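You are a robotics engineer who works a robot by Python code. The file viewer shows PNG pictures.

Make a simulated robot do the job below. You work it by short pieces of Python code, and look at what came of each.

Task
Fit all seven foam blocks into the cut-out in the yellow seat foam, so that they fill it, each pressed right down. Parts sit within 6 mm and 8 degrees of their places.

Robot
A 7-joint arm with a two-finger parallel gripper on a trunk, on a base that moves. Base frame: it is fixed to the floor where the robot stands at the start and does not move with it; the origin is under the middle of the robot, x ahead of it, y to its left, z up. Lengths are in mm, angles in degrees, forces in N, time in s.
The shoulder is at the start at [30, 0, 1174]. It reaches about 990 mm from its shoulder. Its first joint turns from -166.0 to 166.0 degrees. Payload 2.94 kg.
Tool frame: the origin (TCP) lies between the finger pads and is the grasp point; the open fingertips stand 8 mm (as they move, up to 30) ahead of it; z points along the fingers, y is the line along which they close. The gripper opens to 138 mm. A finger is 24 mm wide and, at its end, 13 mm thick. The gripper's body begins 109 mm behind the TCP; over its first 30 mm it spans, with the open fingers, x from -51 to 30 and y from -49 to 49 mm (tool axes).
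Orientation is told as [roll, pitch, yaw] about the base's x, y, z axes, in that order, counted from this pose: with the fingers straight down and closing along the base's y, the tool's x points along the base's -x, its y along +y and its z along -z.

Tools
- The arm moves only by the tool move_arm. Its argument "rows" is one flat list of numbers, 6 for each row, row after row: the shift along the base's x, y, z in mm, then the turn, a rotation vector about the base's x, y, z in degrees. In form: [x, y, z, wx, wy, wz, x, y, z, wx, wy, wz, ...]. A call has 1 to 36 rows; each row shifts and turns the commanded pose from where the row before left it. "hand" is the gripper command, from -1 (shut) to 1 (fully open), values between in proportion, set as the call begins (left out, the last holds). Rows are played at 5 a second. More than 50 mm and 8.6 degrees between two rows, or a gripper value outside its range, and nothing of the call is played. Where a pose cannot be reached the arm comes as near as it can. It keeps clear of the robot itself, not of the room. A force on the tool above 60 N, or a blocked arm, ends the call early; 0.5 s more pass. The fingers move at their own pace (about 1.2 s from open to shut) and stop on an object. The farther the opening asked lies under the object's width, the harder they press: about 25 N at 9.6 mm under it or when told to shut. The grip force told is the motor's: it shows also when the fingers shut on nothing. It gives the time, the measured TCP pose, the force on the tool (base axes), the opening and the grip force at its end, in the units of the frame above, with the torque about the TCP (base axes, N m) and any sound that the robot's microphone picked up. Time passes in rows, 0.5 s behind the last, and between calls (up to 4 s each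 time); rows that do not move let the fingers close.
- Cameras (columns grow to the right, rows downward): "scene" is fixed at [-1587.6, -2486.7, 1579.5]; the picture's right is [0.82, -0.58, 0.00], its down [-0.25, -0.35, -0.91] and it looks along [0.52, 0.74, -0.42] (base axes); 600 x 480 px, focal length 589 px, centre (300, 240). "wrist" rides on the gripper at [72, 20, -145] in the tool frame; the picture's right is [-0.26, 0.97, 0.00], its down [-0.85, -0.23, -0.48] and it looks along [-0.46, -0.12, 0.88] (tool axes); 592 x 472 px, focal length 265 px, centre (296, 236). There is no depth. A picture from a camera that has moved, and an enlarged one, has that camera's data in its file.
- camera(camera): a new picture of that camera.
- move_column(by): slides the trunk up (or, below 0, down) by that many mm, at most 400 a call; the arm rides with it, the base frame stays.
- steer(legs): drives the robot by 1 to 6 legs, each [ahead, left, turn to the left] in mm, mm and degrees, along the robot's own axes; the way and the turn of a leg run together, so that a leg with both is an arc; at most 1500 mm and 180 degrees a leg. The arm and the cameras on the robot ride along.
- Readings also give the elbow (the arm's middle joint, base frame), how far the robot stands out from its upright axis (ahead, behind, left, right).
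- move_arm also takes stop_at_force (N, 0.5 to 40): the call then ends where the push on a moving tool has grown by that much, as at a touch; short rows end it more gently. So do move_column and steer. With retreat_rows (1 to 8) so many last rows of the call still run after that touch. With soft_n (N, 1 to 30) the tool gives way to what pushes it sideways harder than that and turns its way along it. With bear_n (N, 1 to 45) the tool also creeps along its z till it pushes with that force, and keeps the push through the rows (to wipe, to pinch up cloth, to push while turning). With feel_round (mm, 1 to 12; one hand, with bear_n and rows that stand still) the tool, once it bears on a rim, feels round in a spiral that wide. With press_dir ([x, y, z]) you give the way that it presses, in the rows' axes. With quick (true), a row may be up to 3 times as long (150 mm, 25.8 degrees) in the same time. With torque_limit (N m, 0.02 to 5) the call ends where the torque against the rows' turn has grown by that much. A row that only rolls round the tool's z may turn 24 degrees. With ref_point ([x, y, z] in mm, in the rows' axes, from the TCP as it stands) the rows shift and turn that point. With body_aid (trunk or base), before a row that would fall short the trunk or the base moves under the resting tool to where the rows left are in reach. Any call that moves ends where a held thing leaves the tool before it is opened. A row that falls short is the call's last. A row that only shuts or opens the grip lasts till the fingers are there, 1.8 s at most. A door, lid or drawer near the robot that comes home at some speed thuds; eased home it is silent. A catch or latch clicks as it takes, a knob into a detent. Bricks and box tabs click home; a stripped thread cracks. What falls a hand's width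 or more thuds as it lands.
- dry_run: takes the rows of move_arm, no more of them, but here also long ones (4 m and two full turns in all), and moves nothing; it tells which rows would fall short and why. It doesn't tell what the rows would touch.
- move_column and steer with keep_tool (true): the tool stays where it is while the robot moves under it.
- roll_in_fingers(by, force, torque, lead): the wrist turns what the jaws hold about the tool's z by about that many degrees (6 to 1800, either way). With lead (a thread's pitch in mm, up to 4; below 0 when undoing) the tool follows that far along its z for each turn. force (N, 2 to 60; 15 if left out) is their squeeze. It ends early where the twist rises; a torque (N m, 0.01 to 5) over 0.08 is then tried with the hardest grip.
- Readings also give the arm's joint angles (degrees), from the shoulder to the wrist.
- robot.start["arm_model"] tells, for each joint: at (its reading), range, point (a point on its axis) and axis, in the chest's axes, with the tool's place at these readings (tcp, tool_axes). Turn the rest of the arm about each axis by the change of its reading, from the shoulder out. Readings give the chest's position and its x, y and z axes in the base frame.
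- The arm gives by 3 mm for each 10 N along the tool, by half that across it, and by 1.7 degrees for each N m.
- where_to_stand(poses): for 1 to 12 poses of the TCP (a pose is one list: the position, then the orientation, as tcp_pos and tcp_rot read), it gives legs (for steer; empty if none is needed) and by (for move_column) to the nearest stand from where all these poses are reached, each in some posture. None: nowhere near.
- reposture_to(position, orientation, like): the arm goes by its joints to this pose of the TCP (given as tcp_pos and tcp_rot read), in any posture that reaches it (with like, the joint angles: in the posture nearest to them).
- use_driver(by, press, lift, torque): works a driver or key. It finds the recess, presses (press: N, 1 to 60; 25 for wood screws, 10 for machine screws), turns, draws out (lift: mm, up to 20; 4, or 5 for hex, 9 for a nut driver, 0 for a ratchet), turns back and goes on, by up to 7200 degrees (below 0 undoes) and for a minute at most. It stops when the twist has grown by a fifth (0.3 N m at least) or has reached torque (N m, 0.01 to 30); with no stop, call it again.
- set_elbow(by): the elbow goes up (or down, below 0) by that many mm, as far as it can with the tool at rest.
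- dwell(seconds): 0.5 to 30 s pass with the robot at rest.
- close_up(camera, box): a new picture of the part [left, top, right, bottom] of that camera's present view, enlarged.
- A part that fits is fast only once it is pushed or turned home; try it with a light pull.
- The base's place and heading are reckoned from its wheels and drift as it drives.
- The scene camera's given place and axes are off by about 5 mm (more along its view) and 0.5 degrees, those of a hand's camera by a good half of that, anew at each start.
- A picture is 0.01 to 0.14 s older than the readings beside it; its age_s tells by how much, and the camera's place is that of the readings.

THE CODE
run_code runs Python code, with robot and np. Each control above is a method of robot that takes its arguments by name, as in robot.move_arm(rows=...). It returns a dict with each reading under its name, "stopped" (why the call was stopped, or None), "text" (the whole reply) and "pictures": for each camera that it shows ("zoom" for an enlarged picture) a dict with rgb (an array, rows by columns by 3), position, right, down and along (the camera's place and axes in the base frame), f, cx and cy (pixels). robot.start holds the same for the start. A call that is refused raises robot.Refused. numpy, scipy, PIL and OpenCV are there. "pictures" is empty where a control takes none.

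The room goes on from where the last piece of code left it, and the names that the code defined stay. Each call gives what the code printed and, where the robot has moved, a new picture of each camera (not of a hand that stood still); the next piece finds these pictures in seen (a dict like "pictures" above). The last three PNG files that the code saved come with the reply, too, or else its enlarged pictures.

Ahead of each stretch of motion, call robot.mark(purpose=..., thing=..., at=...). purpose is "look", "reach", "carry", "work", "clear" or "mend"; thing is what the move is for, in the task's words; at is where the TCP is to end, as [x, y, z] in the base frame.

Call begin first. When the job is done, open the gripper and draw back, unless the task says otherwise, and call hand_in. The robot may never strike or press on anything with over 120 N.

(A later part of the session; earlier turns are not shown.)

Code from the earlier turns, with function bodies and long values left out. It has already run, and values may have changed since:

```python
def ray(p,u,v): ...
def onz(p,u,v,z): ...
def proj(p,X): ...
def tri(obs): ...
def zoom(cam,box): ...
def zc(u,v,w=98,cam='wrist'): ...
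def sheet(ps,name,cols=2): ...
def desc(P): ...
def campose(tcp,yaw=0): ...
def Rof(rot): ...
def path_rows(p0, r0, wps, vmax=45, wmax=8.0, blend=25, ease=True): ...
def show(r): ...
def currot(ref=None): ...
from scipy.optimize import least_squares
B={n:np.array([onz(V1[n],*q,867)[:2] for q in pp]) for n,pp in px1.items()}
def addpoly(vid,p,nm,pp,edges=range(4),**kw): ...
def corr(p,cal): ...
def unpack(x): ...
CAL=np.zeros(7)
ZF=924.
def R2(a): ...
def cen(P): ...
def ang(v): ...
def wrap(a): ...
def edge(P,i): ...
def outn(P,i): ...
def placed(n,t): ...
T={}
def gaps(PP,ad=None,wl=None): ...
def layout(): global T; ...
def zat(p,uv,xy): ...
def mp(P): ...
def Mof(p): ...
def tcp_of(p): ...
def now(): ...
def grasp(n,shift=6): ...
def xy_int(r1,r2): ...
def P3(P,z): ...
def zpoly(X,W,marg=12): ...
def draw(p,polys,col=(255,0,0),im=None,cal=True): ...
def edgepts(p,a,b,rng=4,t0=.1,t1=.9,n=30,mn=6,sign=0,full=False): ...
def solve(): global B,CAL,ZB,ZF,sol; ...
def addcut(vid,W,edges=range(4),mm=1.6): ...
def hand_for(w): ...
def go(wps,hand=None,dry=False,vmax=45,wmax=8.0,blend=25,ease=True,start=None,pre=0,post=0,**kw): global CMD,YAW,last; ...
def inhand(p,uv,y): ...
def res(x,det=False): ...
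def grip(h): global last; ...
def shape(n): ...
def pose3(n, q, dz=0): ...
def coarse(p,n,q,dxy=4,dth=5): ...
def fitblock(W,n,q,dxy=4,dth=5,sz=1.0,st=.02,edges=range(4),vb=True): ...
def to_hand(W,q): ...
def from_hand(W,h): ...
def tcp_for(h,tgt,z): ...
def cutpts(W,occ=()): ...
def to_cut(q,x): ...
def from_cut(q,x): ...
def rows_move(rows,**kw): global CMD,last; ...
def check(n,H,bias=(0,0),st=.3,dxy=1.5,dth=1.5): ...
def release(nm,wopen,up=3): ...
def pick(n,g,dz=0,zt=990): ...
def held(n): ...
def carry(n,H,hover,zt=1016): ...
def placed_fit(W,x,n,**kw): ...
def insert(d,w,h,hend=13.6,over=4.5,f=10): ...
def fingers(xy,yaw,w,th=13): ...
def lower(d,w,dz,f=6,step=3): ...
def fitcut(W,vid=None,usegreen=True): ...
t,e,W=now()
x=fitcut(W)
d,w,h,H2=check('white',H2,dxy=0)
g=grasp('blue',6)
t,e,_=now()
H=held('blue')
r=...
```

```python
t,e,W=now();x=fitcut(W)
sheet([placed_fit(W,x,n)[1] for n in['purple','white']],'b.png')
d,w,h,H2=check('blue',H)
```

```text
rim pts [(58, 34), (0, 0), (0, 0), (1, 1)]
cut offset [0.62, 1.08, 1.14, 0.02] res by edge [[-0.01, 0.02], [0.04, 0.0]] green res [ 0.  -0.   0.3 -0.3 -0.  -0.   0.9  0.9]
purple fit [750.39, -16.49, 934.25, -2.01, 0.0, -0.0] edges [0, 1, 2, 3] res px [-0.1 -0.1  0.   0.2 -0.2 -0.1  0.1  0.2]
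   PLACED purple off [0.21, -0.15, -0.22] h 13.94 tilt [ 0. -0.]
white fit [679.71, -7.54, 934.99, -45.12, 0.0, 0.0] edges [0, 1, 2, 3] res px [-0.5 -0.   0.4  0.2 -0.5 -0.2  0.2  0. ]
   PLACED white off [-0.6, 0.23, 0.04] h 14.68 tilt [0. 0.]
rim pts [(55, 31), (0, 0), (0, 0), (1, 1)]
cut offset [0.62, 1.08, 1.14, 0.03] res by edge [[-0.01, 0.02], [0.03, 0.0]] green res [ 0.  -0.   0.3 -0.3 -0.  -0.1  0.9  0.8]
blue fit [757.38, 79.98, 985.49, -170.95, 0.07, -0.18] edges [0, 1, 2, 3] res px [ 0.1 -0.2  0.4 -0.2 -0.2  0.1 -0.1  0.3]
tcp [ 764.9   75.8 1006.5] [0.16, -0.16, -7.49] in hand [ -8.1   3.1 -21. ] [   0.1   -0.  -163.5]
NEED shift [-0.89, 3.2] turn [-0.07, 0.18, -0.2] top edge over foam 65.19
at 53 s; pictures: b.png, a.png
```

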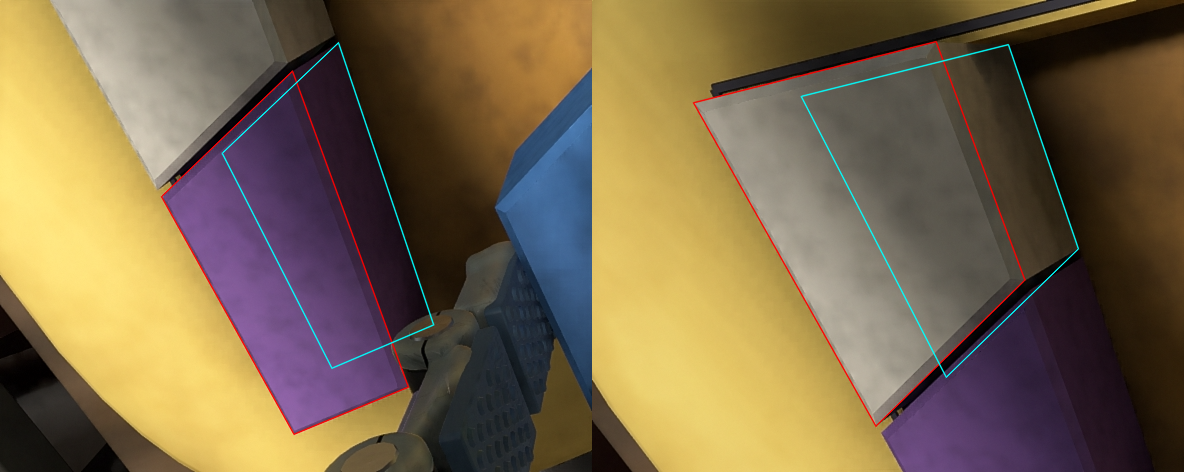

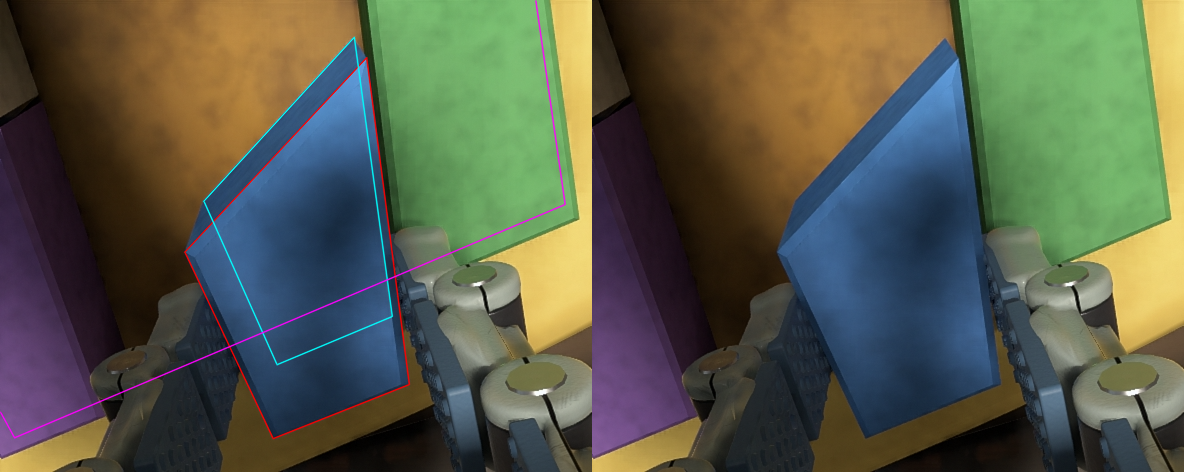

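```python
REF={'green':([.55,.6,-.12],[0,1,2]),'purple':([.3,-.25,-.05],[1,2,3])}
def fitcut(W):
    pts,pics=cutpts(W);C=B['cut'];c0=C.mean(0);o=corr(W,CAL)['position']
    ok=~np.isnan(pts[:,4]);I=pts[:,0].astype(int);good=ok&(abs(pts[:,3]-pts[:,4]-2.5)<.3)
    print('rim pts',[(int((I==i).sum()),int((good&(I==i)).sum())) for i in range(4)])
    pts=pts[good];I=I[good];N=np.array([outn(C,i) for i in I]).reshape(-1,2);E=np.c_[N[:,1],-N[:,0]]
    X=P3(C[I]+E*pts[:,2:3]+N*pts[:,4:5],ZF);G=[]
    def f(x):
        Y=o[:2]+(X-o)[:,:2]*(ZF+x[2]-o[2])/(ZF-o[2]);Y=(Y-c0-x[:2])@R2(x[3])+c0;ex=[]
        for a,nn,Xg in G:
            Z=o[:2]+(Xg-o)[:,:2]*(ZF+13.9+x[2]-o[2])/(ZF+13.9-o[2]);Z=(Z-c0-x[:2])@R2(x[3])+c0;ex+=list((Z-a)@nn/.1)
        return np.r_[((Y-C[I])*N).sum(1)/.1,x[2]/.7,x[:2]/2,ex]
    so=least_squares(f,np.zeros(4),loss='soft_l1')
    for n,(off,eds) in REF.items():
        tg=T[n]+off;Pg=placed(n,tg)
        try: q,im,p=fitblock(W,n,from_cut(np.r_[tg[:2],ZF+13.9,tg[2],0,0],so.x),dxy=2,dth=.5,sz=.5,vb=False,edges=eds)
        except Exception as ex: print('no',n);continue
        c=corr(p,CAL);uv=proj(c,pose3(n,q))
        for i in eds:
            e_=edgepts(p,*edge(uv,i),rng=2.5)
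            if e_ is not None: G.append((Pg[i],outn(Pg,i),np.array([onz(c,*u,ZF+13.9) for u in e_])))
    so=least_squares(f,so.x,loss='soft_l1');so=least_squares(f,so.x,loss='cauchy',f_scale=2)
    x=so.x;rr=so.fun[:len(I)]*.1
    print('cut offset',np.round(x,2).tolist(),'res by edge',[np.round([np.median(rr[I==i]),rr[I==i].std()],2).tolist() for i in range(4) if (I==i).any()],'ref res',so.fun[len(I)+3:]*.1)
    return x
d,w,h,H2=check('blue',H,bias=(0,.1))
if np.abs(d[:2]-[-.9,3.2]).max()<1: r=lower(d,w,h-46)
```

```text
rim pts [(57, 33), (0, 0), (0, 0), (1, 1)]
cut offset [0.64, 1.08, 1.04, -0.03] res by edge [[0.0, 0.0], [0.1, 0.0]] ref res [-0.1 -0.   0.2 -0.3 -0.1  0.   0.1 -0.1  0.1 -0.   0.  -0.1]
blue fit [757.38, 79.98, 985.49, -170.95, 0.07, -0.18] edges [0, 1, 2, 3] res px [ 0.1 -0.2  0.4 -0.2 -0.2  0.1 -0.1  0.3]
tcp [ 764.9   75.8 1006.5] [0.16, -0.16, -7.49] in hand [ -8.1   3.1 -21. ] [   0.1   -0.  -163.5]
NEED shift [-0.86, 3.27] turn [-0.07, 0.18, -0.26] top edge over foam 65.28
{'stopped': None, 't': 55.0, 'tcp_pos': [764.3, 77.5, 985.9], 'tcp_rot': [-0.3, -0.1, -7.4], 'ft_force': [0.2, -0.2, 0.1], 'wrist_torque': [0.02, -0.01, -0.02], 'width': 42.4, 'grip_force': 24.7, 'joint angles': [-10.8, 56.9, -8.5, 53.1, 7.3, 70.6, 11.1], 'chest position': [79.2, 0.1, 1174.5], 'robot x, y, heading': [80.3, -4.3, -0.2]}
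{"joints allow a turn about the tool's z of": [180.0, -200.0]}
at 55 s; pictures: scene, wrist, a.png
```

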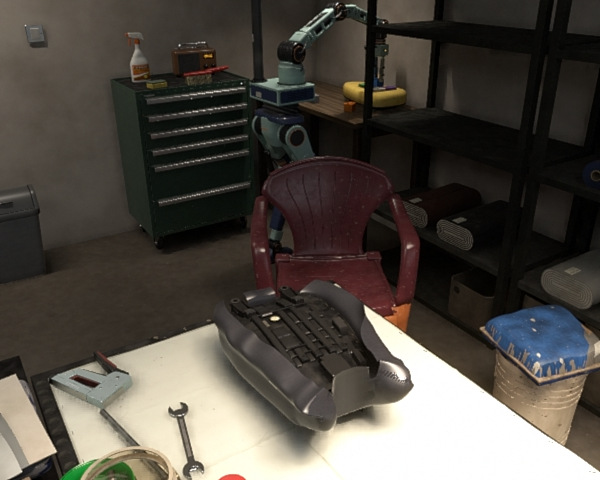

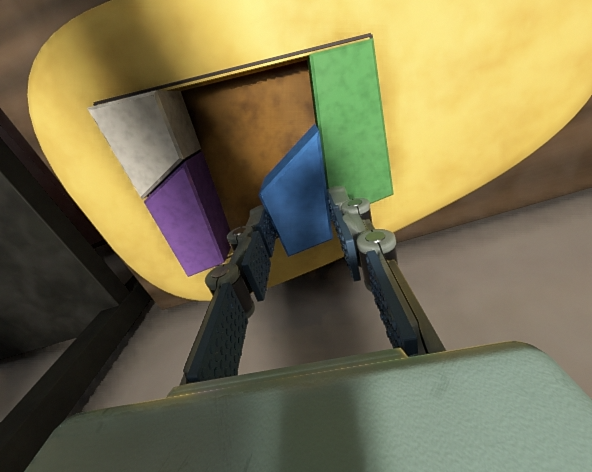

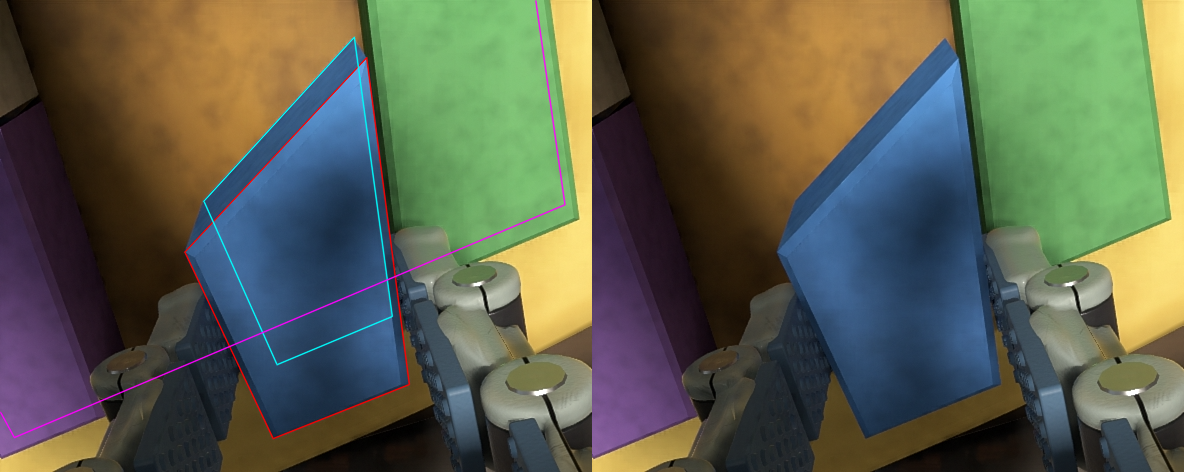

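```python
d,w,h,H2=check('blue',H2,bias=(0,.9),dxy=0)
```

```text
rim pts [(57, 34), (0, 0), (2, 1), (0, 0)]
cut offset [1.45, -0.24, 0.6, -0.13] res by edge [[0.0, 0.01], [0.14, 0.0]] ref res [-0.  -0.   0.2 -0.2 -0.6  0.1  0.1 -0.1  0.  -0.   0.  -0.1]
blue fit [757.58, 82.21, 965.51, -171.02, -0.29, 0.21] edges [0, 1, 2, 3] res px [ 0.1 -0.2  0.3 -0.1 -0.2  0.1 -0.1  0.2]
tcp [765.2  78.2 986.5] [-0.21, 0.13, -7.58] in hand [ -8.1   3.1 -21. ] [   0.1   -0.1 -163.4]
NEED shift [-0.35, 0.33] turn [0.29, -0.21, -0.29] top edge over foam 45.75
at 55 s; pictures: a.png
```

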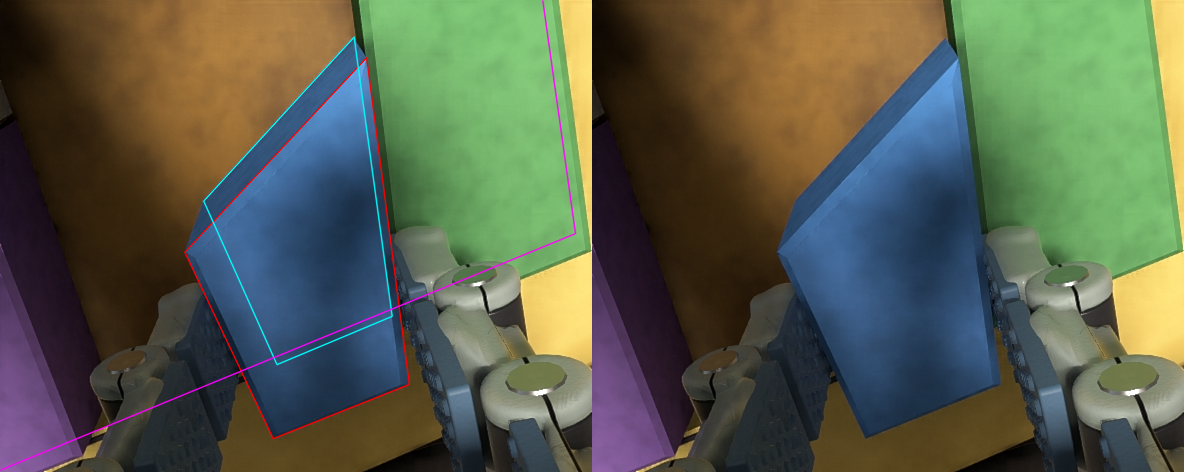

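```python
r=lower(d+[.2,0,0],w*.7,h-25.5)
```

```text
{'stopped': None, 't': 56.8, 'tcp_pos': [764.8, 78.9, 969.0], 'tcp_rot': [0.2, -0.1, -7.9], 'ft_force': [0.1, 0.2, 2.0], 'wrist_torque': [0.07, 0.03, 0.04], 'width': 42.4, 'grip_force': 25.5, 'joint angles': [-10.6, 57.8, -8.2, 54.5, 7.7, 68.0, 11.2], 'chest position': [79.1, -0.0, 1174.6], 'robot x, y, heading': [80.3, -4.3, -0.2]}
{"joints allow a turn about the tool's z of": [180.0, -200.0]}
at 57 s; pictures: scene, wrist
```

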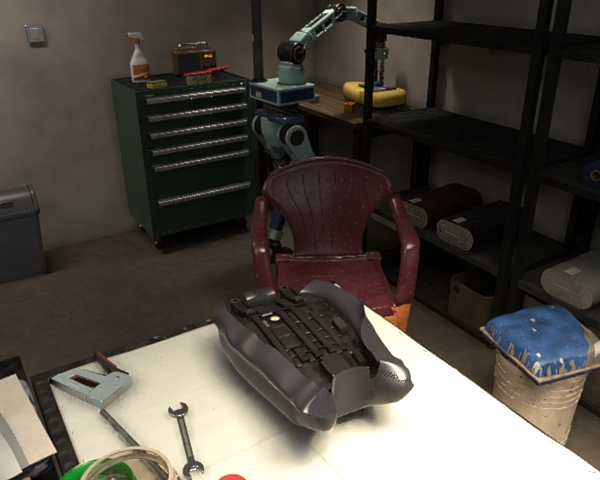

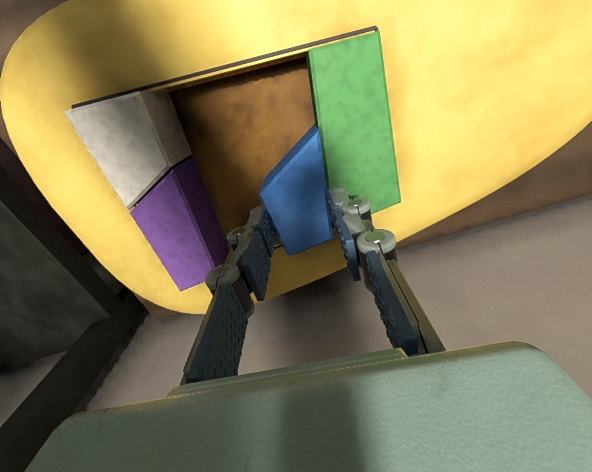

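```python
d,w,h,H2=check('blue',H2,bias=(0.3,.9),dxy=0)
```

```text
rim pts [(57, 34), (0, 0), (3, 3), (0, 0)]
cut offset [0.87, -0.04, 1.45, -0.12] res by edge [[0.01, 0.01], [0.09, 0.02]] ref res [-0.1 -0.1 -0.1  0.5 -0.   0.1  0.2 -0.   0.  -0.   0.  -0.2]
blue fit [757.22, 82.72, 947.51, -171.49, 0.05, -0.19] edges [0, 1, 2, 3] res px [ 0.  -0.3  0.3  0.  -0.2  0.1 -0.   0.2]
tcp [764.7  78.5 968.6] [0.18, -0.13, -8.04] in hand [ -8.    3.  -21.1] [   0.1    0.  -163.4]
NEED shift [-0.09, 0.21] turn [-0.05, 0.19, 0.19] top edge over foam 26.90
at 57 s; pictures: a.png
```

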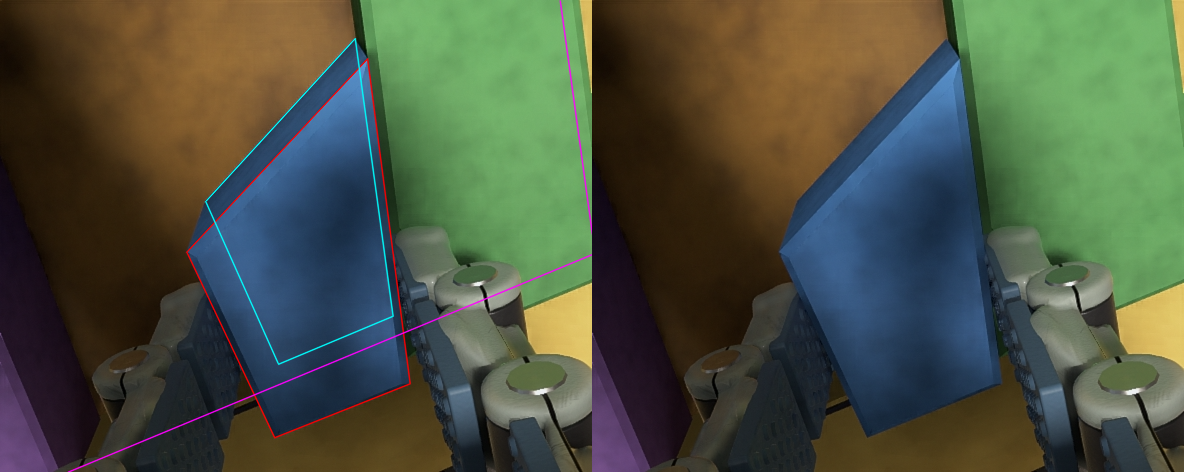

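```python
r=release('blue',52,up=2)
```

```text
{'stopped': None, 't': 57.6, 'tcp_pos': [765.2, 79.3, 967.8], 'tcp_rot': [0.0, 0.1, -7.8], 'ft_force': [0.0, 0.3, 0.4], 'wrist_torque': [0.03, -0.01, -0.01], 'width': 52.0, 'grip_force': 0.1, 'joint angles': [-10.6, 58.0, -8.2, 53.8, 7.6, 68.6, 11.2], 'chest position': [79.3, 0.1, 1174.5], 'robot x, y, heading': [80.3, -4.3, -0.2]}
{"joints allow a turn about the tool's z of": [180.0, -200.0]}
at 58 s; pictures: scene, wrist
```

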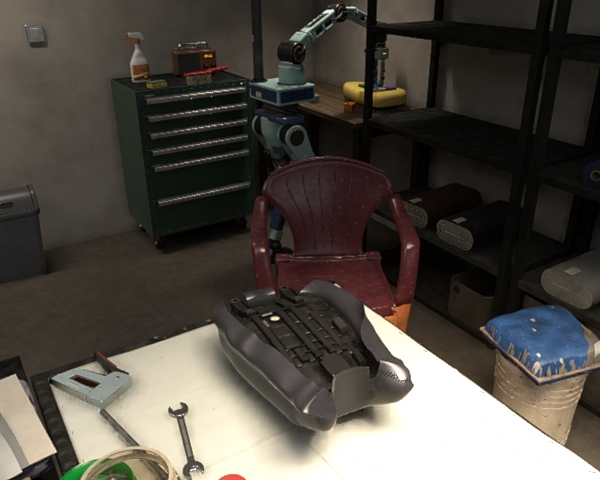

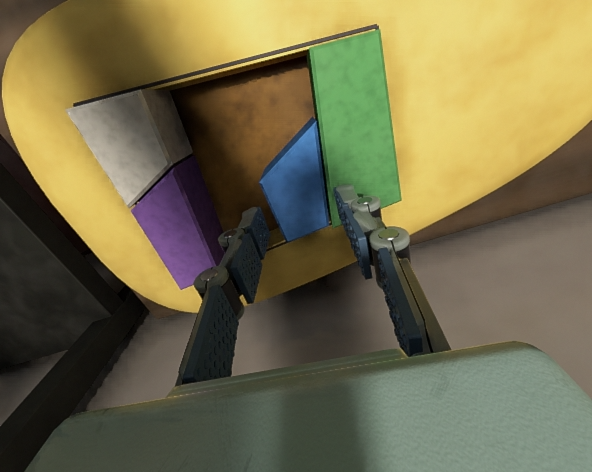

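```python
t,e,W=now();print(t,e);x=fitcut(W);q,im=placed_fit(W,x,'blue',dxy=3,dth=4,sz=1);sheet([im,zpoly(P3(B['cut'],ZF+14),W)],'a.png')
```

```text
[764.7  77.2 967.9] [ 0.   0.1 -7.9]
rim pts [(58, 34), (0, 0), (10, 10), (0, 0)]
cut offset [-0.03, -0.82, 0.02, -0.04] res by edge [[0.01, 0.01], [0.04, 0.04]] ref res [-0.1 -0.1 -0.1  0.3  0.   0.   0.2 -0.  -0.1  0.   0.  -0.1]
blue fit [752.85, 81.81, 933.48, -171.8, -0.0, -0.0] edges [0, 1, 2, 3] res px [ 0.7 -0.8  0.1 -0.  -0.4  0.2 -0.1  0.2]
   PLACED blue off [-2.95, 0.57, -0.57] h 14.30 tilt [-0. -0.]
at 58 s; pictures: a.png
```

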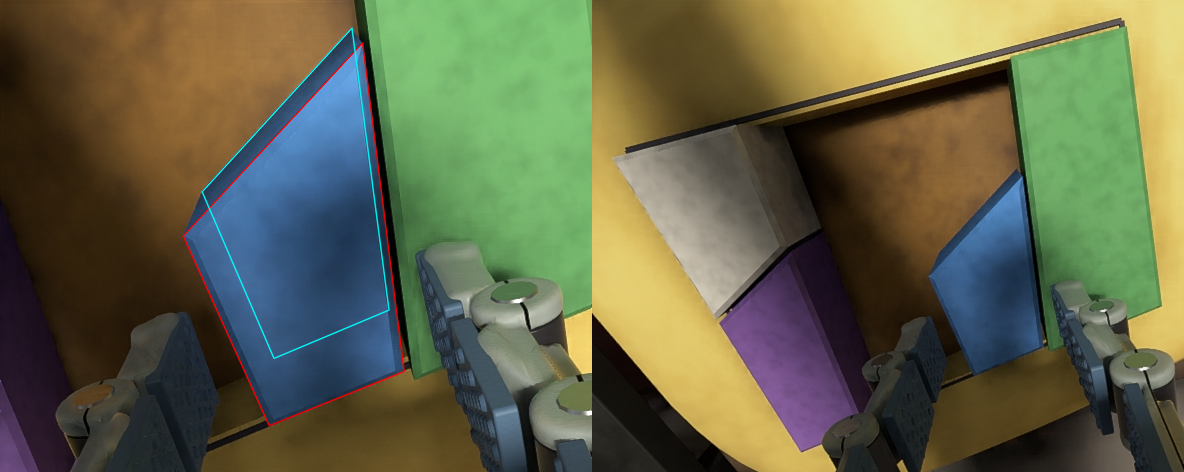

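```python
robot.mark(purpose='work',thing='blue foam block',at=[750,85,966])
r=go([((762,78,973),e[2]),((745,84,973),e[2])],hand=-1,vmax=10,blend=4)
r=rows_move([[0,0,-2.2,0,0,0]]*4,stop_at_force=12)
```

```text
aim [745.  84. 973.] [ 0.   0.  -7.9] sum of rows [746.7  85.9 969.7   0.3  -0.1  -7.9]
{'stopped': None, 't': 58.9, 'tcp_pos': [746.0, 85.7, 974.3], 'tcp_rot': [0.0, 0.0, -7.8], 'ft_force': [-1.2, -0.5, -0.8], 'wrist_torque': [0.05, 0.03, -0.02], 'width': 0.0, 'grip_force': 18.2, 'joint angles': [-11.9, 53.8, -8.3, 61.2, 7.5, 65.4, 11.7], 'chest position': [79.2, -0.0, 1174.5], 'robot x, y, heading': [80.3, -4.3, -0.2]}
{"joints allow a turn about the tool's z of": [180.0, -210.0]}
{'stopped': None, 't': 60.1, 'tcp_pos': [745.8, 84.5, 963.1], 'tcp_rot': [0.0, 0.1, -7.8], 'ft_force': [0.4, -0.4, -0.1], 'wrist_torque': [0.0, 0.01, 0.02], 'width': 0.0, 'grip_force': 17.9, 'joint angles': [-11.8, 54.4, -8.2, 61.6, 7.5, 64.4, 11.6], 'chest position': [79.4, 0.1, 1174.5], 'robot x, y, heading': [80.3, -4.3, -0.2]}
{"joints allow a turn about the tool's z of": [180.0, -210.0]}
at 60 s; pictures: scene, wrist
```

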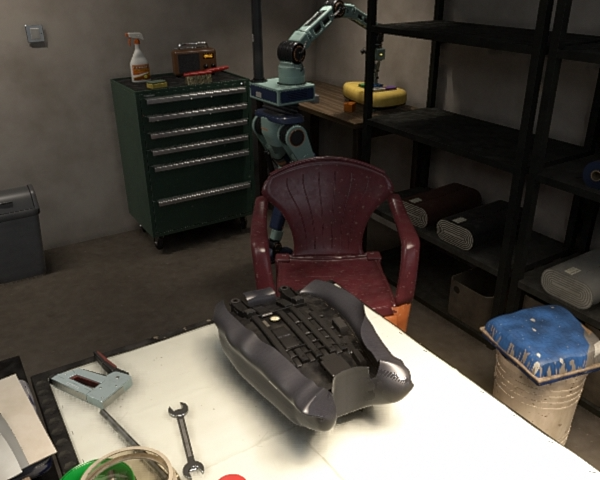

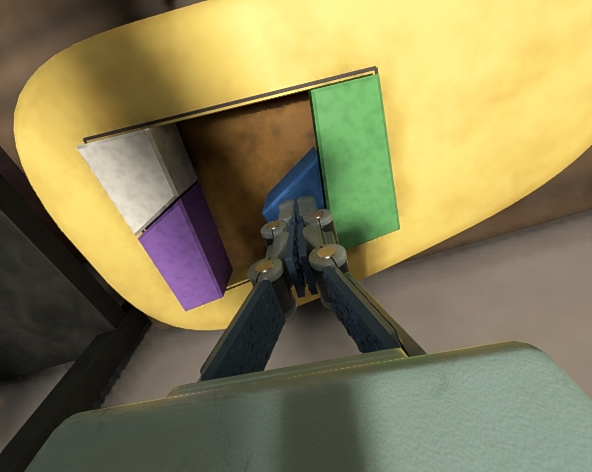

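```python
r=rows_move([[0,0,-2,0,0,0]]*4,stop_at_force=12)
```

```text
{'stopped': None, 't': 61.2, 'tcp_pos': [745.8, 84.6, 962.9], 'tcp_rot': [0.0, -0.2, -7.9], 'ft_force': [0.4, -1.1, 11.5], 'wrist_torque': [0.01, 0.1, 0.01], 'width': 0.0, 'grip_force': 19.4, 'joint angles': [-11.9, 54.5, -8.2, 61.5, 7.5, 64.2, 11.7], 'chest position': [77.4, -0.7, 1174.2], 'robot x, y, heading': [80.3, -4.3, -0.2]}
{"joints allow a turn about the tool's z of": [180.0, -210.0]}
at 61 s; pictures: scene, wrist
```

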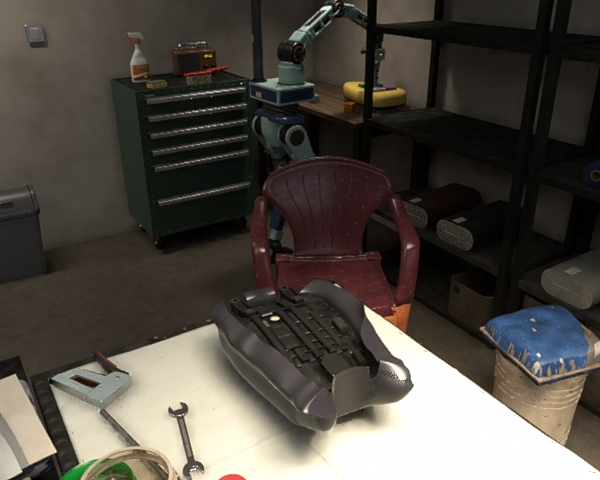

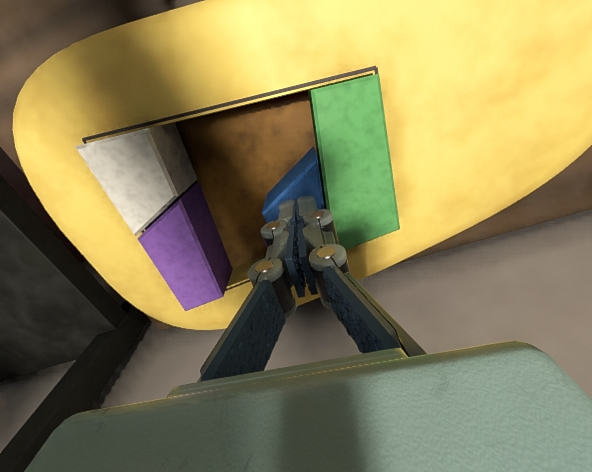

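```python
r=rows_move([[1.5,0,2.5,0,0,0],[1.7,.1,1,0,0,0],[1.6,.1,0,0,0,0]],stop_at_force=10)
```

```text
{'stopped': None, 't': 62.1, 'tcp_pos': [748.1, 85.6, 964.5], 'tcp_rot': [0.1, 0.1, -7.9], 'ft_force': [-3.4, -0.3, 8.1], 'wrist_torque': [-0.03, 0.06, 0.0], 'width': 0.0, 'grip_force': 18.8, 'joint angles': [-11.7, 55.3, -8.2, 60.1, 7.5, 65.2, 11.7], 'chest position': [77.4, -0.5, 1174.0], 'robot x, y, heading': [80.2, -4.3, -0.2]}
{"joints allow a turn about the tool's z of": [180.0, -210.0]}
at 62 s; pictures: scene, wrist
```

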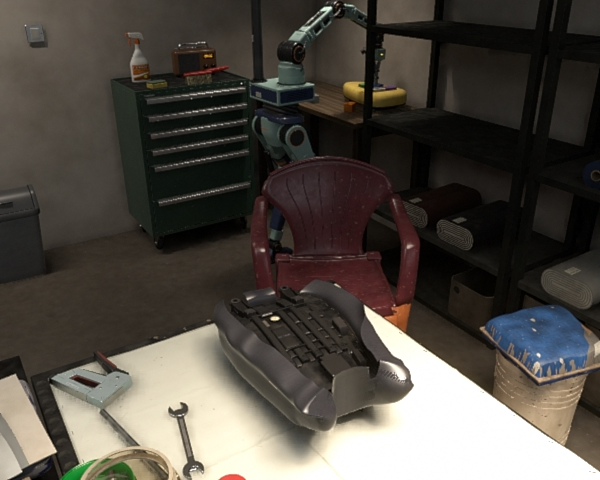

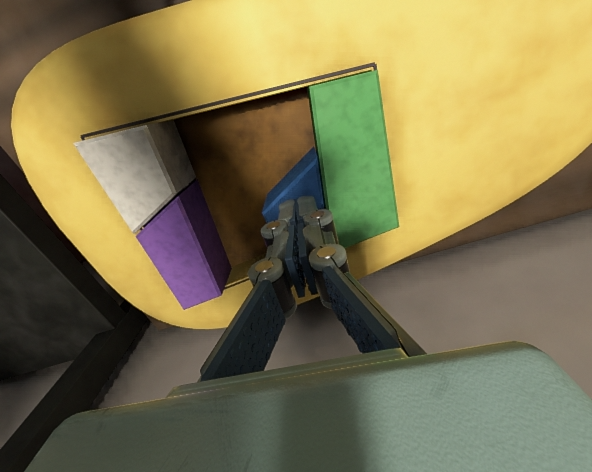

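```python
t,e,W=now();print(t,e);x=fitcut(W);q,im=placed_fit(W,x,'blue',dxy=3,dth=2,sz=.1,edges=[1,2,3]);sheet([im,zc(300,200)],'a.png')
```

```text
[746.9  85.6 963.8] [ 0.1  0.2 -8. ]
rim pts [(89, 48), (0, 0), (15, 12), (0, 0)]
cut offset [-0.14, 0.63, 0.0, -0.11] res by edge [[0.01, 0.01], [0.01, 0.02]] ref res [-0.1 -0.   0.1  0.2  0.   0.1  0.1 -0.1 -0.  -0.1 -0.  -0.1]
blue fit [754.97, 83.16, 932.76, -171.91, -0.0, 0.0] edges [1, 2, 3] res px [-0.1 -0.7 -0.4  0.2 -0.2 -0.6]
   PLACED blue off [-0.76, 0.5, -0.62] h 13.60 tilt [-0.  0.]
at 62 s; pictures: a.png
```

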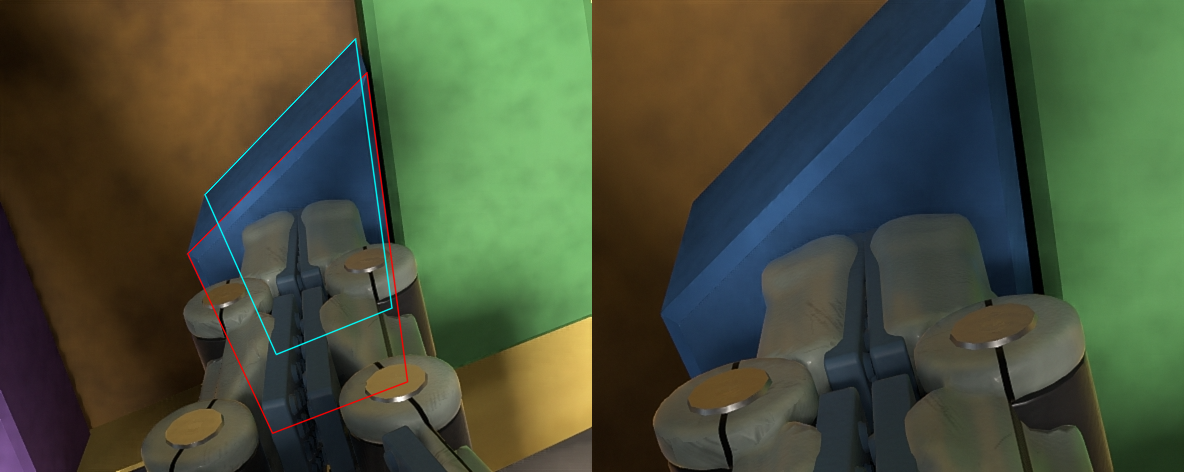

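```python
g=grasp('pink',5);print(g)
robot.mark(purpose='clear',thing='blue foam block',at=[750,85,975])
r=rows_move([[.8,.1,2.5,0,0,0],[0,0,4,0,0,0],[0,0,10,0,0,0]])
pick('pink',g,dz=.3,zt=995)
```

```text
{'xy': array([495.2, 473.7]), 'yaw': np.float64(-53.13037023177646), 'w': np.float64(54.132466841170064), 'ext': [[-34.0, 37.0], [-31.0, 9.0]]}
{'stopped': None, 't': 63.1, 'tcp_pos': [750.4, 85.4, 977.3], 'tcp_rot': [0.1, -0.1, -7.8], 'ft_force': [-0.1, 0.6, -0.2], 'wrist_torque': [0.01, -0.03, -0.03], 'width': 0.0, 'grip_force': 18.2, 'joint angles': [-11.7, 54.4, -8.2, 59.5, 7.4, 66.5, 11.8], 'chest position': [78.1, 0.0, 1173.2], 'robot x, y, heading': [80.3, -4.3, -0.2]}
{"joints allow a turn about the tool's z of": [180.0, -200.0]}
aim [495.2 473.7 881.6] [  0.    0.  -53.1] sum of rows [498.6 475.3 877.6   0.2  -0.2 -52.9]
{'stopped': None, 't': 66.5, 'tcp_pos': [496.7, 475.2, 882.0], 'tcp_rot': [0.2, -0.5, -52.8], 'ft_force': [-0.1, -0.5, -0.2], 'wrist_torque': [0.0, -0.03, -0.02], 'width': 79.1, 'grip_force': 0.1, 'joint angles': [-60.3, 57.2, -15.7, 72.6, 16.1, 52.2, 94.3], 'chest position': [78.3, 0.2, 1173.8], 'robot x, y, heading': [80.3, -4.3, -0.2]}
{"joints allow a turn about the tool's z of": [90.0, -310.0]}
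{'stopped': None, 't': 67.2, 'tcp_pos': [497.1, 475.0, 882.2], 'tcp_rot': [0.2, -0.5, -52.8], 'ft_force': [-0.4, -0.3, -0.9], 'wrist_torque': [-0.04, 0.0, 0.03], 'width': 53.8, 'grip_force': 24.9, 'joint angles': [-60.2, 57.2, -15.7, 72.6, 16.1, 52.2, 94.3], 'chest position': [78.4, 0.2, 1173.8], 'robot x, y, heading': [80.3, -4.3, -0.2]}
{'mean force': [0.39, -0.26, -0.14], "joints allow a turn about the tool's z of": [90.0, -310.0]}
at 67 s; pictures: scene, wrist
```

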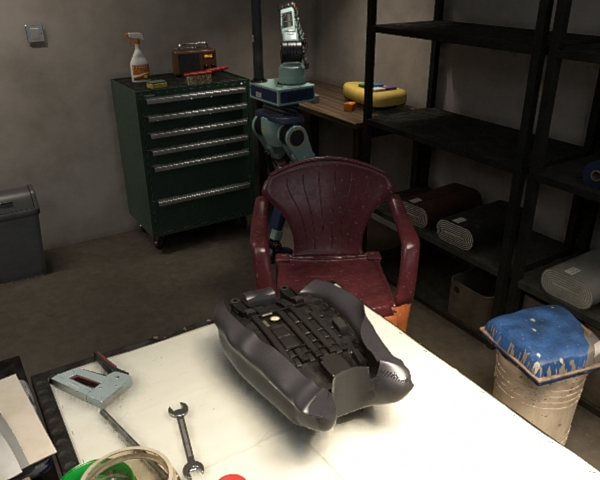

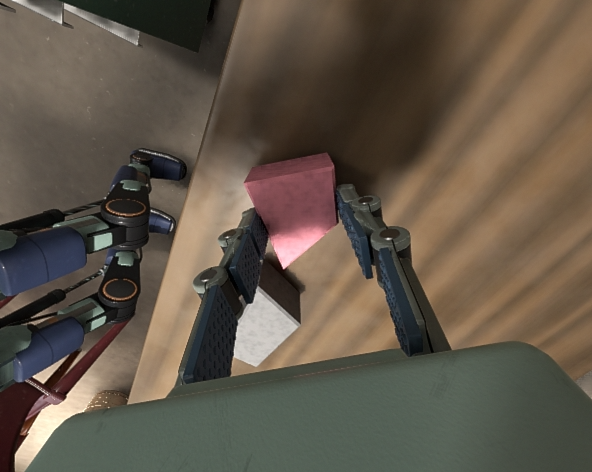

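```python
H=held('pink')
if abs(H[0][2]+20.5)<2.6: r=carry('pink',H,52,zt=1022)
```

```text
pink fit [491.56, 477.29, 863.28, -0.39, -0.0, 0.0] edges [0, 1, 2, 3] res px [-0.2 -0.1  0.3 -0.1 -0.6  0.2  0.5 -0.1]
was [490.5 476.4] in hand [ -4.1  -1.1 -20.1] [ 0.3  0.3 52.4]
aim [ 701.4   86.1 1004.7] [ 0.   0.  -6.6] sum of rows [705.2  86.7 999.    0.5   0.1  -6.7]
{'stopped': None, 't': 70.8, 'tcp_pos': [703.6, 85.6, 1003.9], 'tcp_rot': [-0.4, 0.0, -6.8], 'ft_force': [0.2, 1.0, -0.6], 'wrist_torque': [-0.01, -0.01, 0.0], 'width': 53.8, 'grip_force': 25.1, 'joint angles': [-15.0, 44.6, -10.8, 73.6, 8.2, 62.6, 10.2], 'chest position': [79.7, -0.2, 1174.8], 'robot x, y, heading': [80.3, -4.3, -0.2]}
{"joints allow a turn about the tool's z of": [180.0, -210.0]}
at 71 s; pictures: scene, wrist, b.png
```

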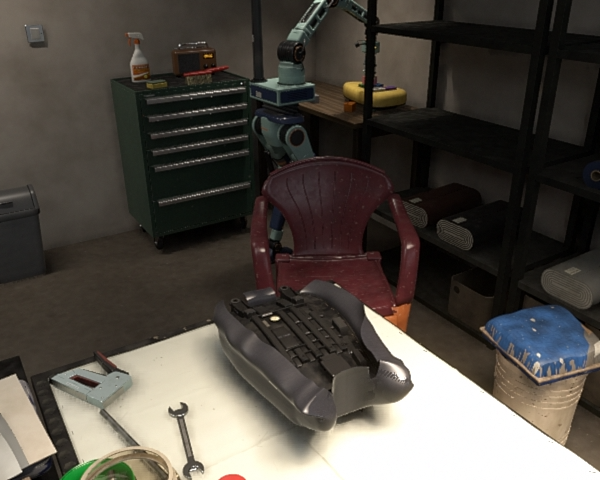

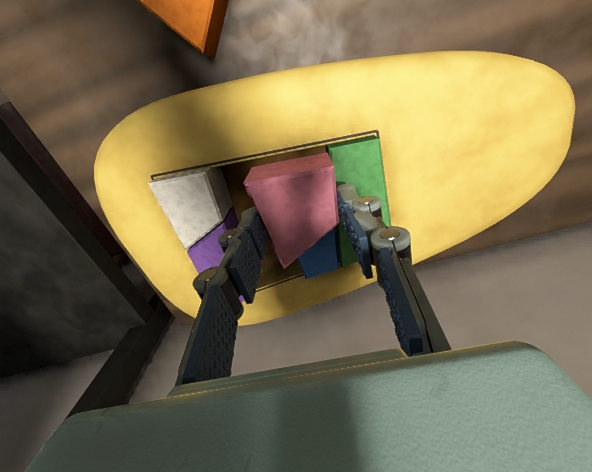

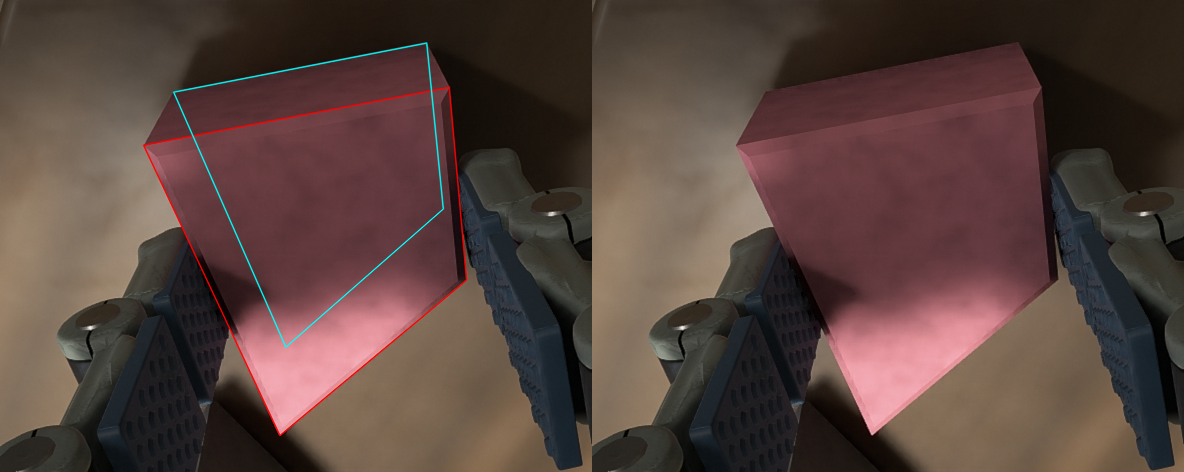

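```python
t,e,W=now();x=fitcut(W)
sheet([placed_fit(W,x,n)[1] for n in['blue','white']],'b.png')
d,w,h,H2=check('pink',H,bias=(-.1,.3))
```

```text
rim pts [(93, 55), (1, 0), (29, 29), (1, 0)]
cut offset [-0.43, -0.15, -0.09, -0.08] res by edge [[-0.01, 0.01], [-0.01, 0.05]] ref res [ 0.   0.2 -1.   0.1  0.1 -0.4  0.7  0. ]
blue fit [756.13, 82.42, 932.78, -171.91, 0.0, 0.0] edges [0, 1, 3] res px [-0.   0.   0.  -0.2 -0.  -0.1]
   PLACED blue off [0.7, 0.52, -0.65] h 13.71 tilt [0. 0.]
white fit [678.73, -9.39, 932.17, -45.12, 0.01, -0.01] edges [0, 1, 2, 3] res px [-0.7 -0.3  0.9  0.9 -0.9 -0.5  0.5  0.8]
   PLACED white off [-0.42, -0.48, 0.14] h 13.10 tilt [ 0. -0.]
rim pts [(93, 55), (1, 0), (29, 29), (1, 0)]
cut offset [-0.44, -0.21, -0.06, -0.08] res by edge [[-0.01, 0.01], [-0.01, 0.05]] ref res [ 0.   0.2  0.  -0.1  0.1 -0.5  0.   0.1]
pink fit [698.0, 85.06, 983.59, 45.48, -0.68, 0.78] edges [0, 1, 2, 3] res px [-0.  -0.   0.1 -0.1 -0.2  0.1  0.1  0. ]
tcp [ 702.3   85.7 1003.4] [-0.47, 0.1, -6.93] in hand [ -4.1  -1.  -19.9] [ 0.3  0.6 52.4]
NEED shift [-1.59, 0.41] turn [0.68, -0.78, 0.3] top edge over foam 64.49
at 71 s; pictures: b.png, a.png
```

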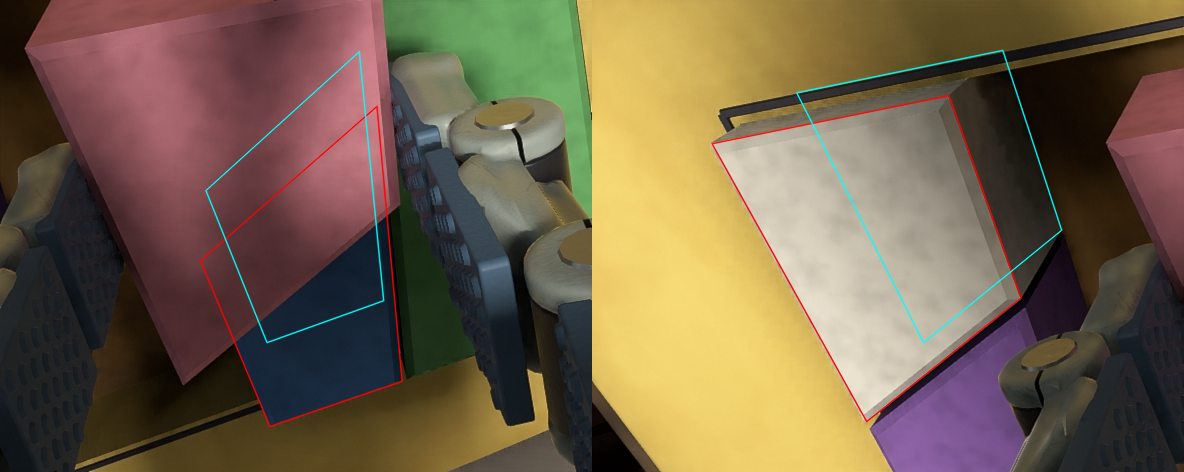

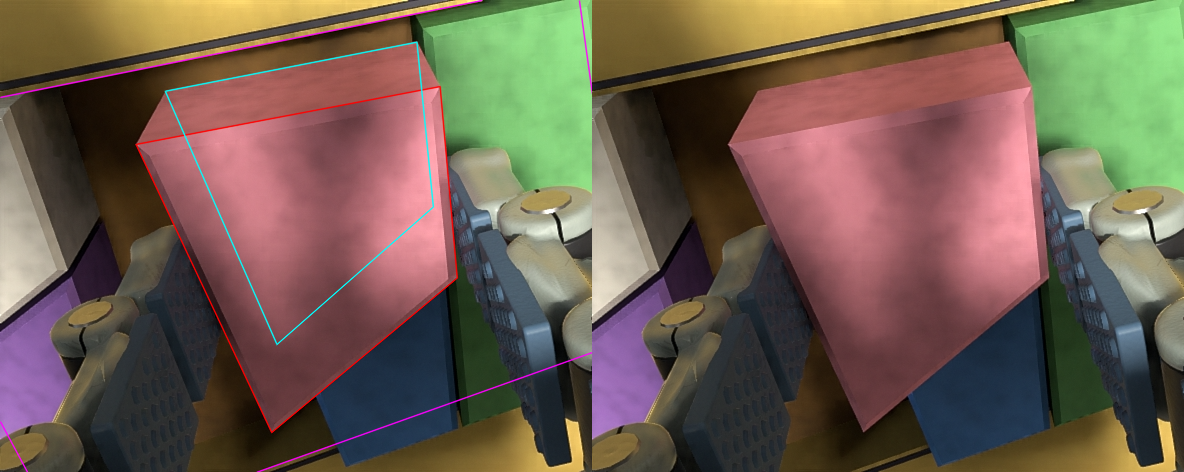

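```python
r=lower(np.array([-.8,.6,0]),np.array([.65,-.5,.3]),h-46.5)
```

```text
{'stopped': None, 't': 72.6, 'tcp_pos': [703.2, 87.0, 984.4], 'tcp_rot': [0.4, -0.4, -6.4], 'ft_force': [-0.3, 0.2, -0.2], 'wrist_torque': [0.0, 0.01, 0.01], 'width': 53.8, 'grip_force': 25.2, 'joint angles': [-14.5, 45.6, -10.1, 75.2, 8.7, 59.5, 9.2], 'chest position': [79.9, -0.1, 1174.8], 'robot x, y, heading': [80.3, -4.3, -0.2]}
{"joints allow a turn about the tool's z of": [190.0, -210.0]}
at 73 s; pictures: scene, wrist
```

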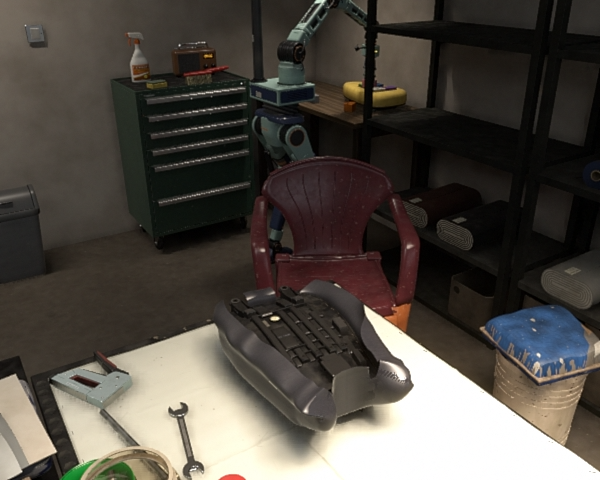

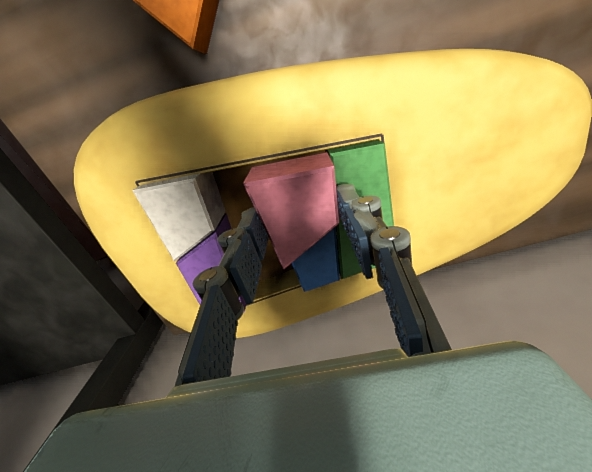

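```python
d,w,h,H2=check('pink',H,bias=(0.1,1.0),dxy=0,st=.15)
```

```text
rim pts [(93, 69), (0, 0), (28, 27), (0, 0)]
cut offset [0.77, -0.89, -0.75, -0.14] res by edge [[-0.0, 0.02], [-0.0, 0.02]] ref res [ 0.   0.   0.4  0.1  1.  -0.4  0.   0. ]
pink fit [699.51, 85.42, 963.74, 45.94, 0.14, 0.29] edges [0, 1, 2, 3] res px [-0.  -0.1  0.2 -0.  -0.3  0.   0.3  0. ]
tcp [703.6  85.9 983.7] [0.29, -0.22, -6.49] in hand [ -4.1  -1.  -19.9] [ 0.3  0.5 52.4]
NEED shift [-1.48, 0.36] turn [-0.14, -0.29, -0.22] top edge over foam 45.34
at 73 s; pictures: a.png
```

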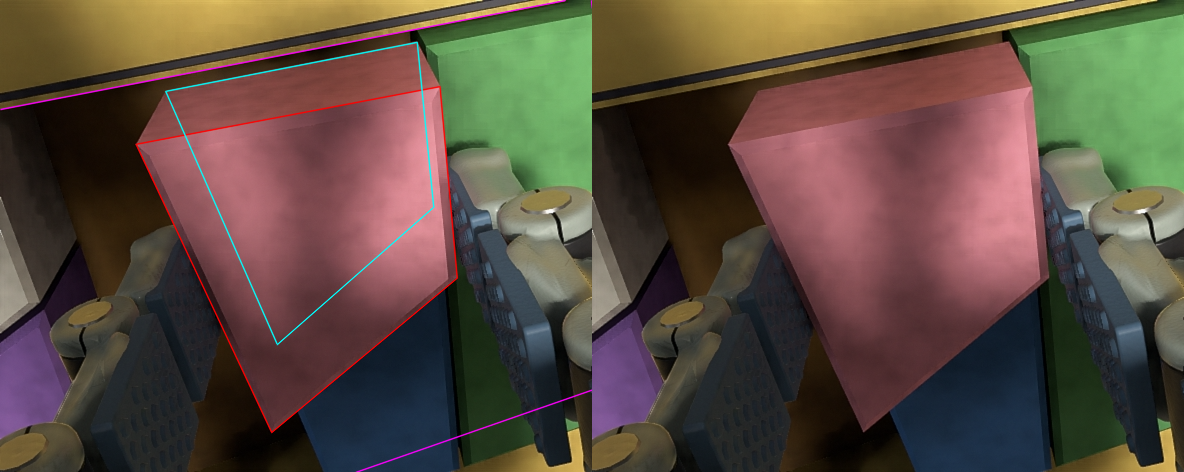

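```python
r=lower(np.array([-.9,.4,0]),w*.5,h-28.3)
```

```text
{'stopped': None, 't': 74.3, 'tcp_pos': [702.8, 88.2, 968.8], 'tcp_rot': [0.3, -0.4, -6.3], 'ft_force': [0.7, -0.5, -0.8], 'wrist_torque': [-0.01, 0.0, -0.01], 'width': 53.8, 'grip_force': 24.6, 'joint angles': [-14.5, 46.7, -9.9, 76.0, 8.8, 57.6, 9.2], 'chest position': [79.8, -0.1, 1174.8], 'robot x, y, heading': [80.3, -4.3, -0.2]}
{"joints allow a turn about the tool's z of": [190.0, -210.0]}
at 74 s; pictures: scene, wrist
```

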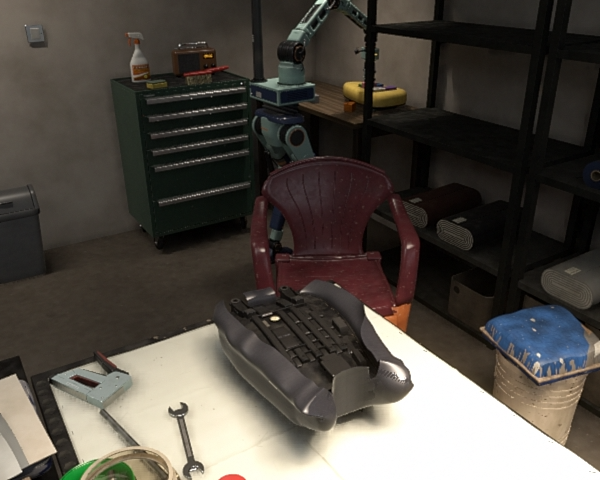

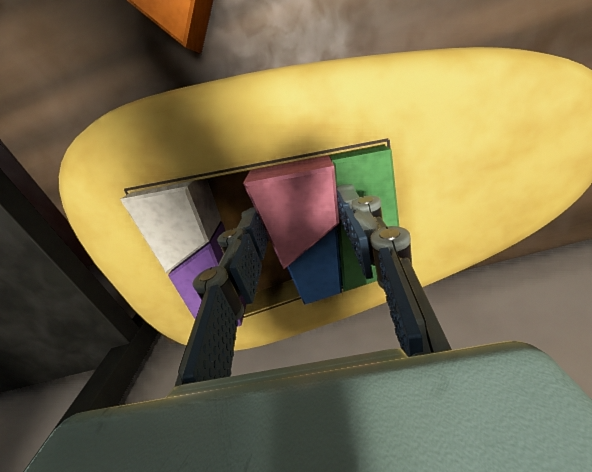

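```python
d,w,h,H2=check('pink',H,bias=(0.1,1.0),dxy=0,st=.15)
```

```text
rim pts [(93, 73), (0, 0), (32, 32), (0, 0)]
cut offset [-0.57, -0.72, 1.51, -0.11] res by edge [[0.0, 0.02], [-0.0, 0.02]] ref res [ 0.   0.   0.2  0.   0.6  0.7  0.1 -0.2]
pink fit [697.28, 86.38, 949.51, 45.97, 0.09, 0.2] edges [0, 1, 2, 3] res px [-0.  -0.1  0.2 -0.  -0.3  0.   0.2  0.1]
tcp [701.4  86.8 969.4] [0.25, -0.32, -6.47] in hand [ -4.1  -1.  -19.9] [ 0.3  0.5 52.4]
NEED shift [-0.57, -0.47] turn [-0.09, -0.2, -0.22] top edge over foam 28.83
at 74 s; pictures: a.png
```

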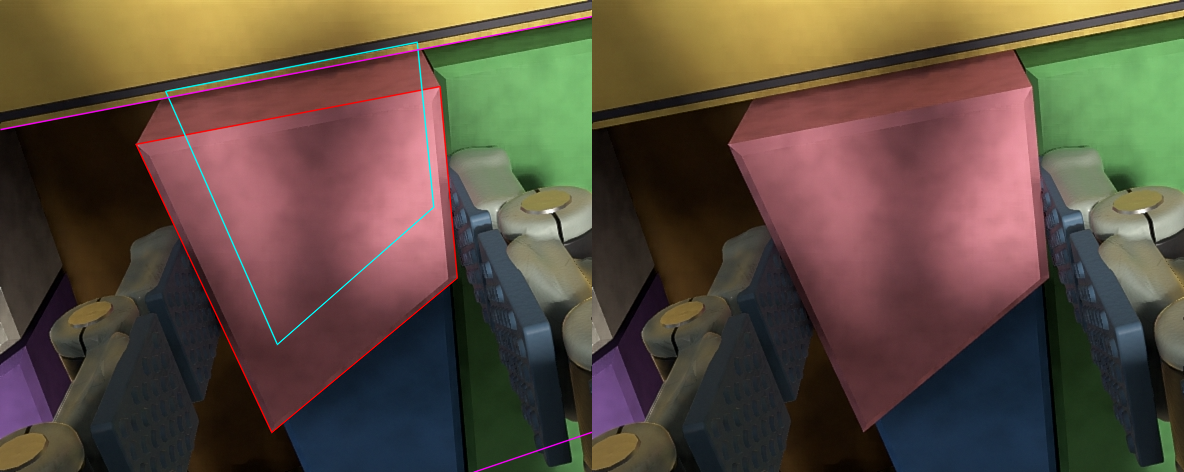

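```python
r=release('pink',62,up=-1)
```

```text
{'stopped': None, 't': 75.0, 'tcp_pos': [703.0, 87.0, 967.2], 'tcp_rot': [0.4, -0.3, -6.3], 'ft_force': [0.6, -0.2, 0.7], 'wrist_torque': [-0.02, 0.0, 0.0], 'width': 62.0, 'grip_force': 0.2, 'joint angles': [-14.3, 46.8, -9.9, 76.1, 8.9, 57.4, 9.0], 'chest position': [79.8, -0.1, 1174.8], 'robot x, y, heading': [80.3, -4.3, -0.2]}
{"joints allow a turn about the tool's z of": [190.0, -210.0]}
at 75 s; pictures: scene, wrist
```

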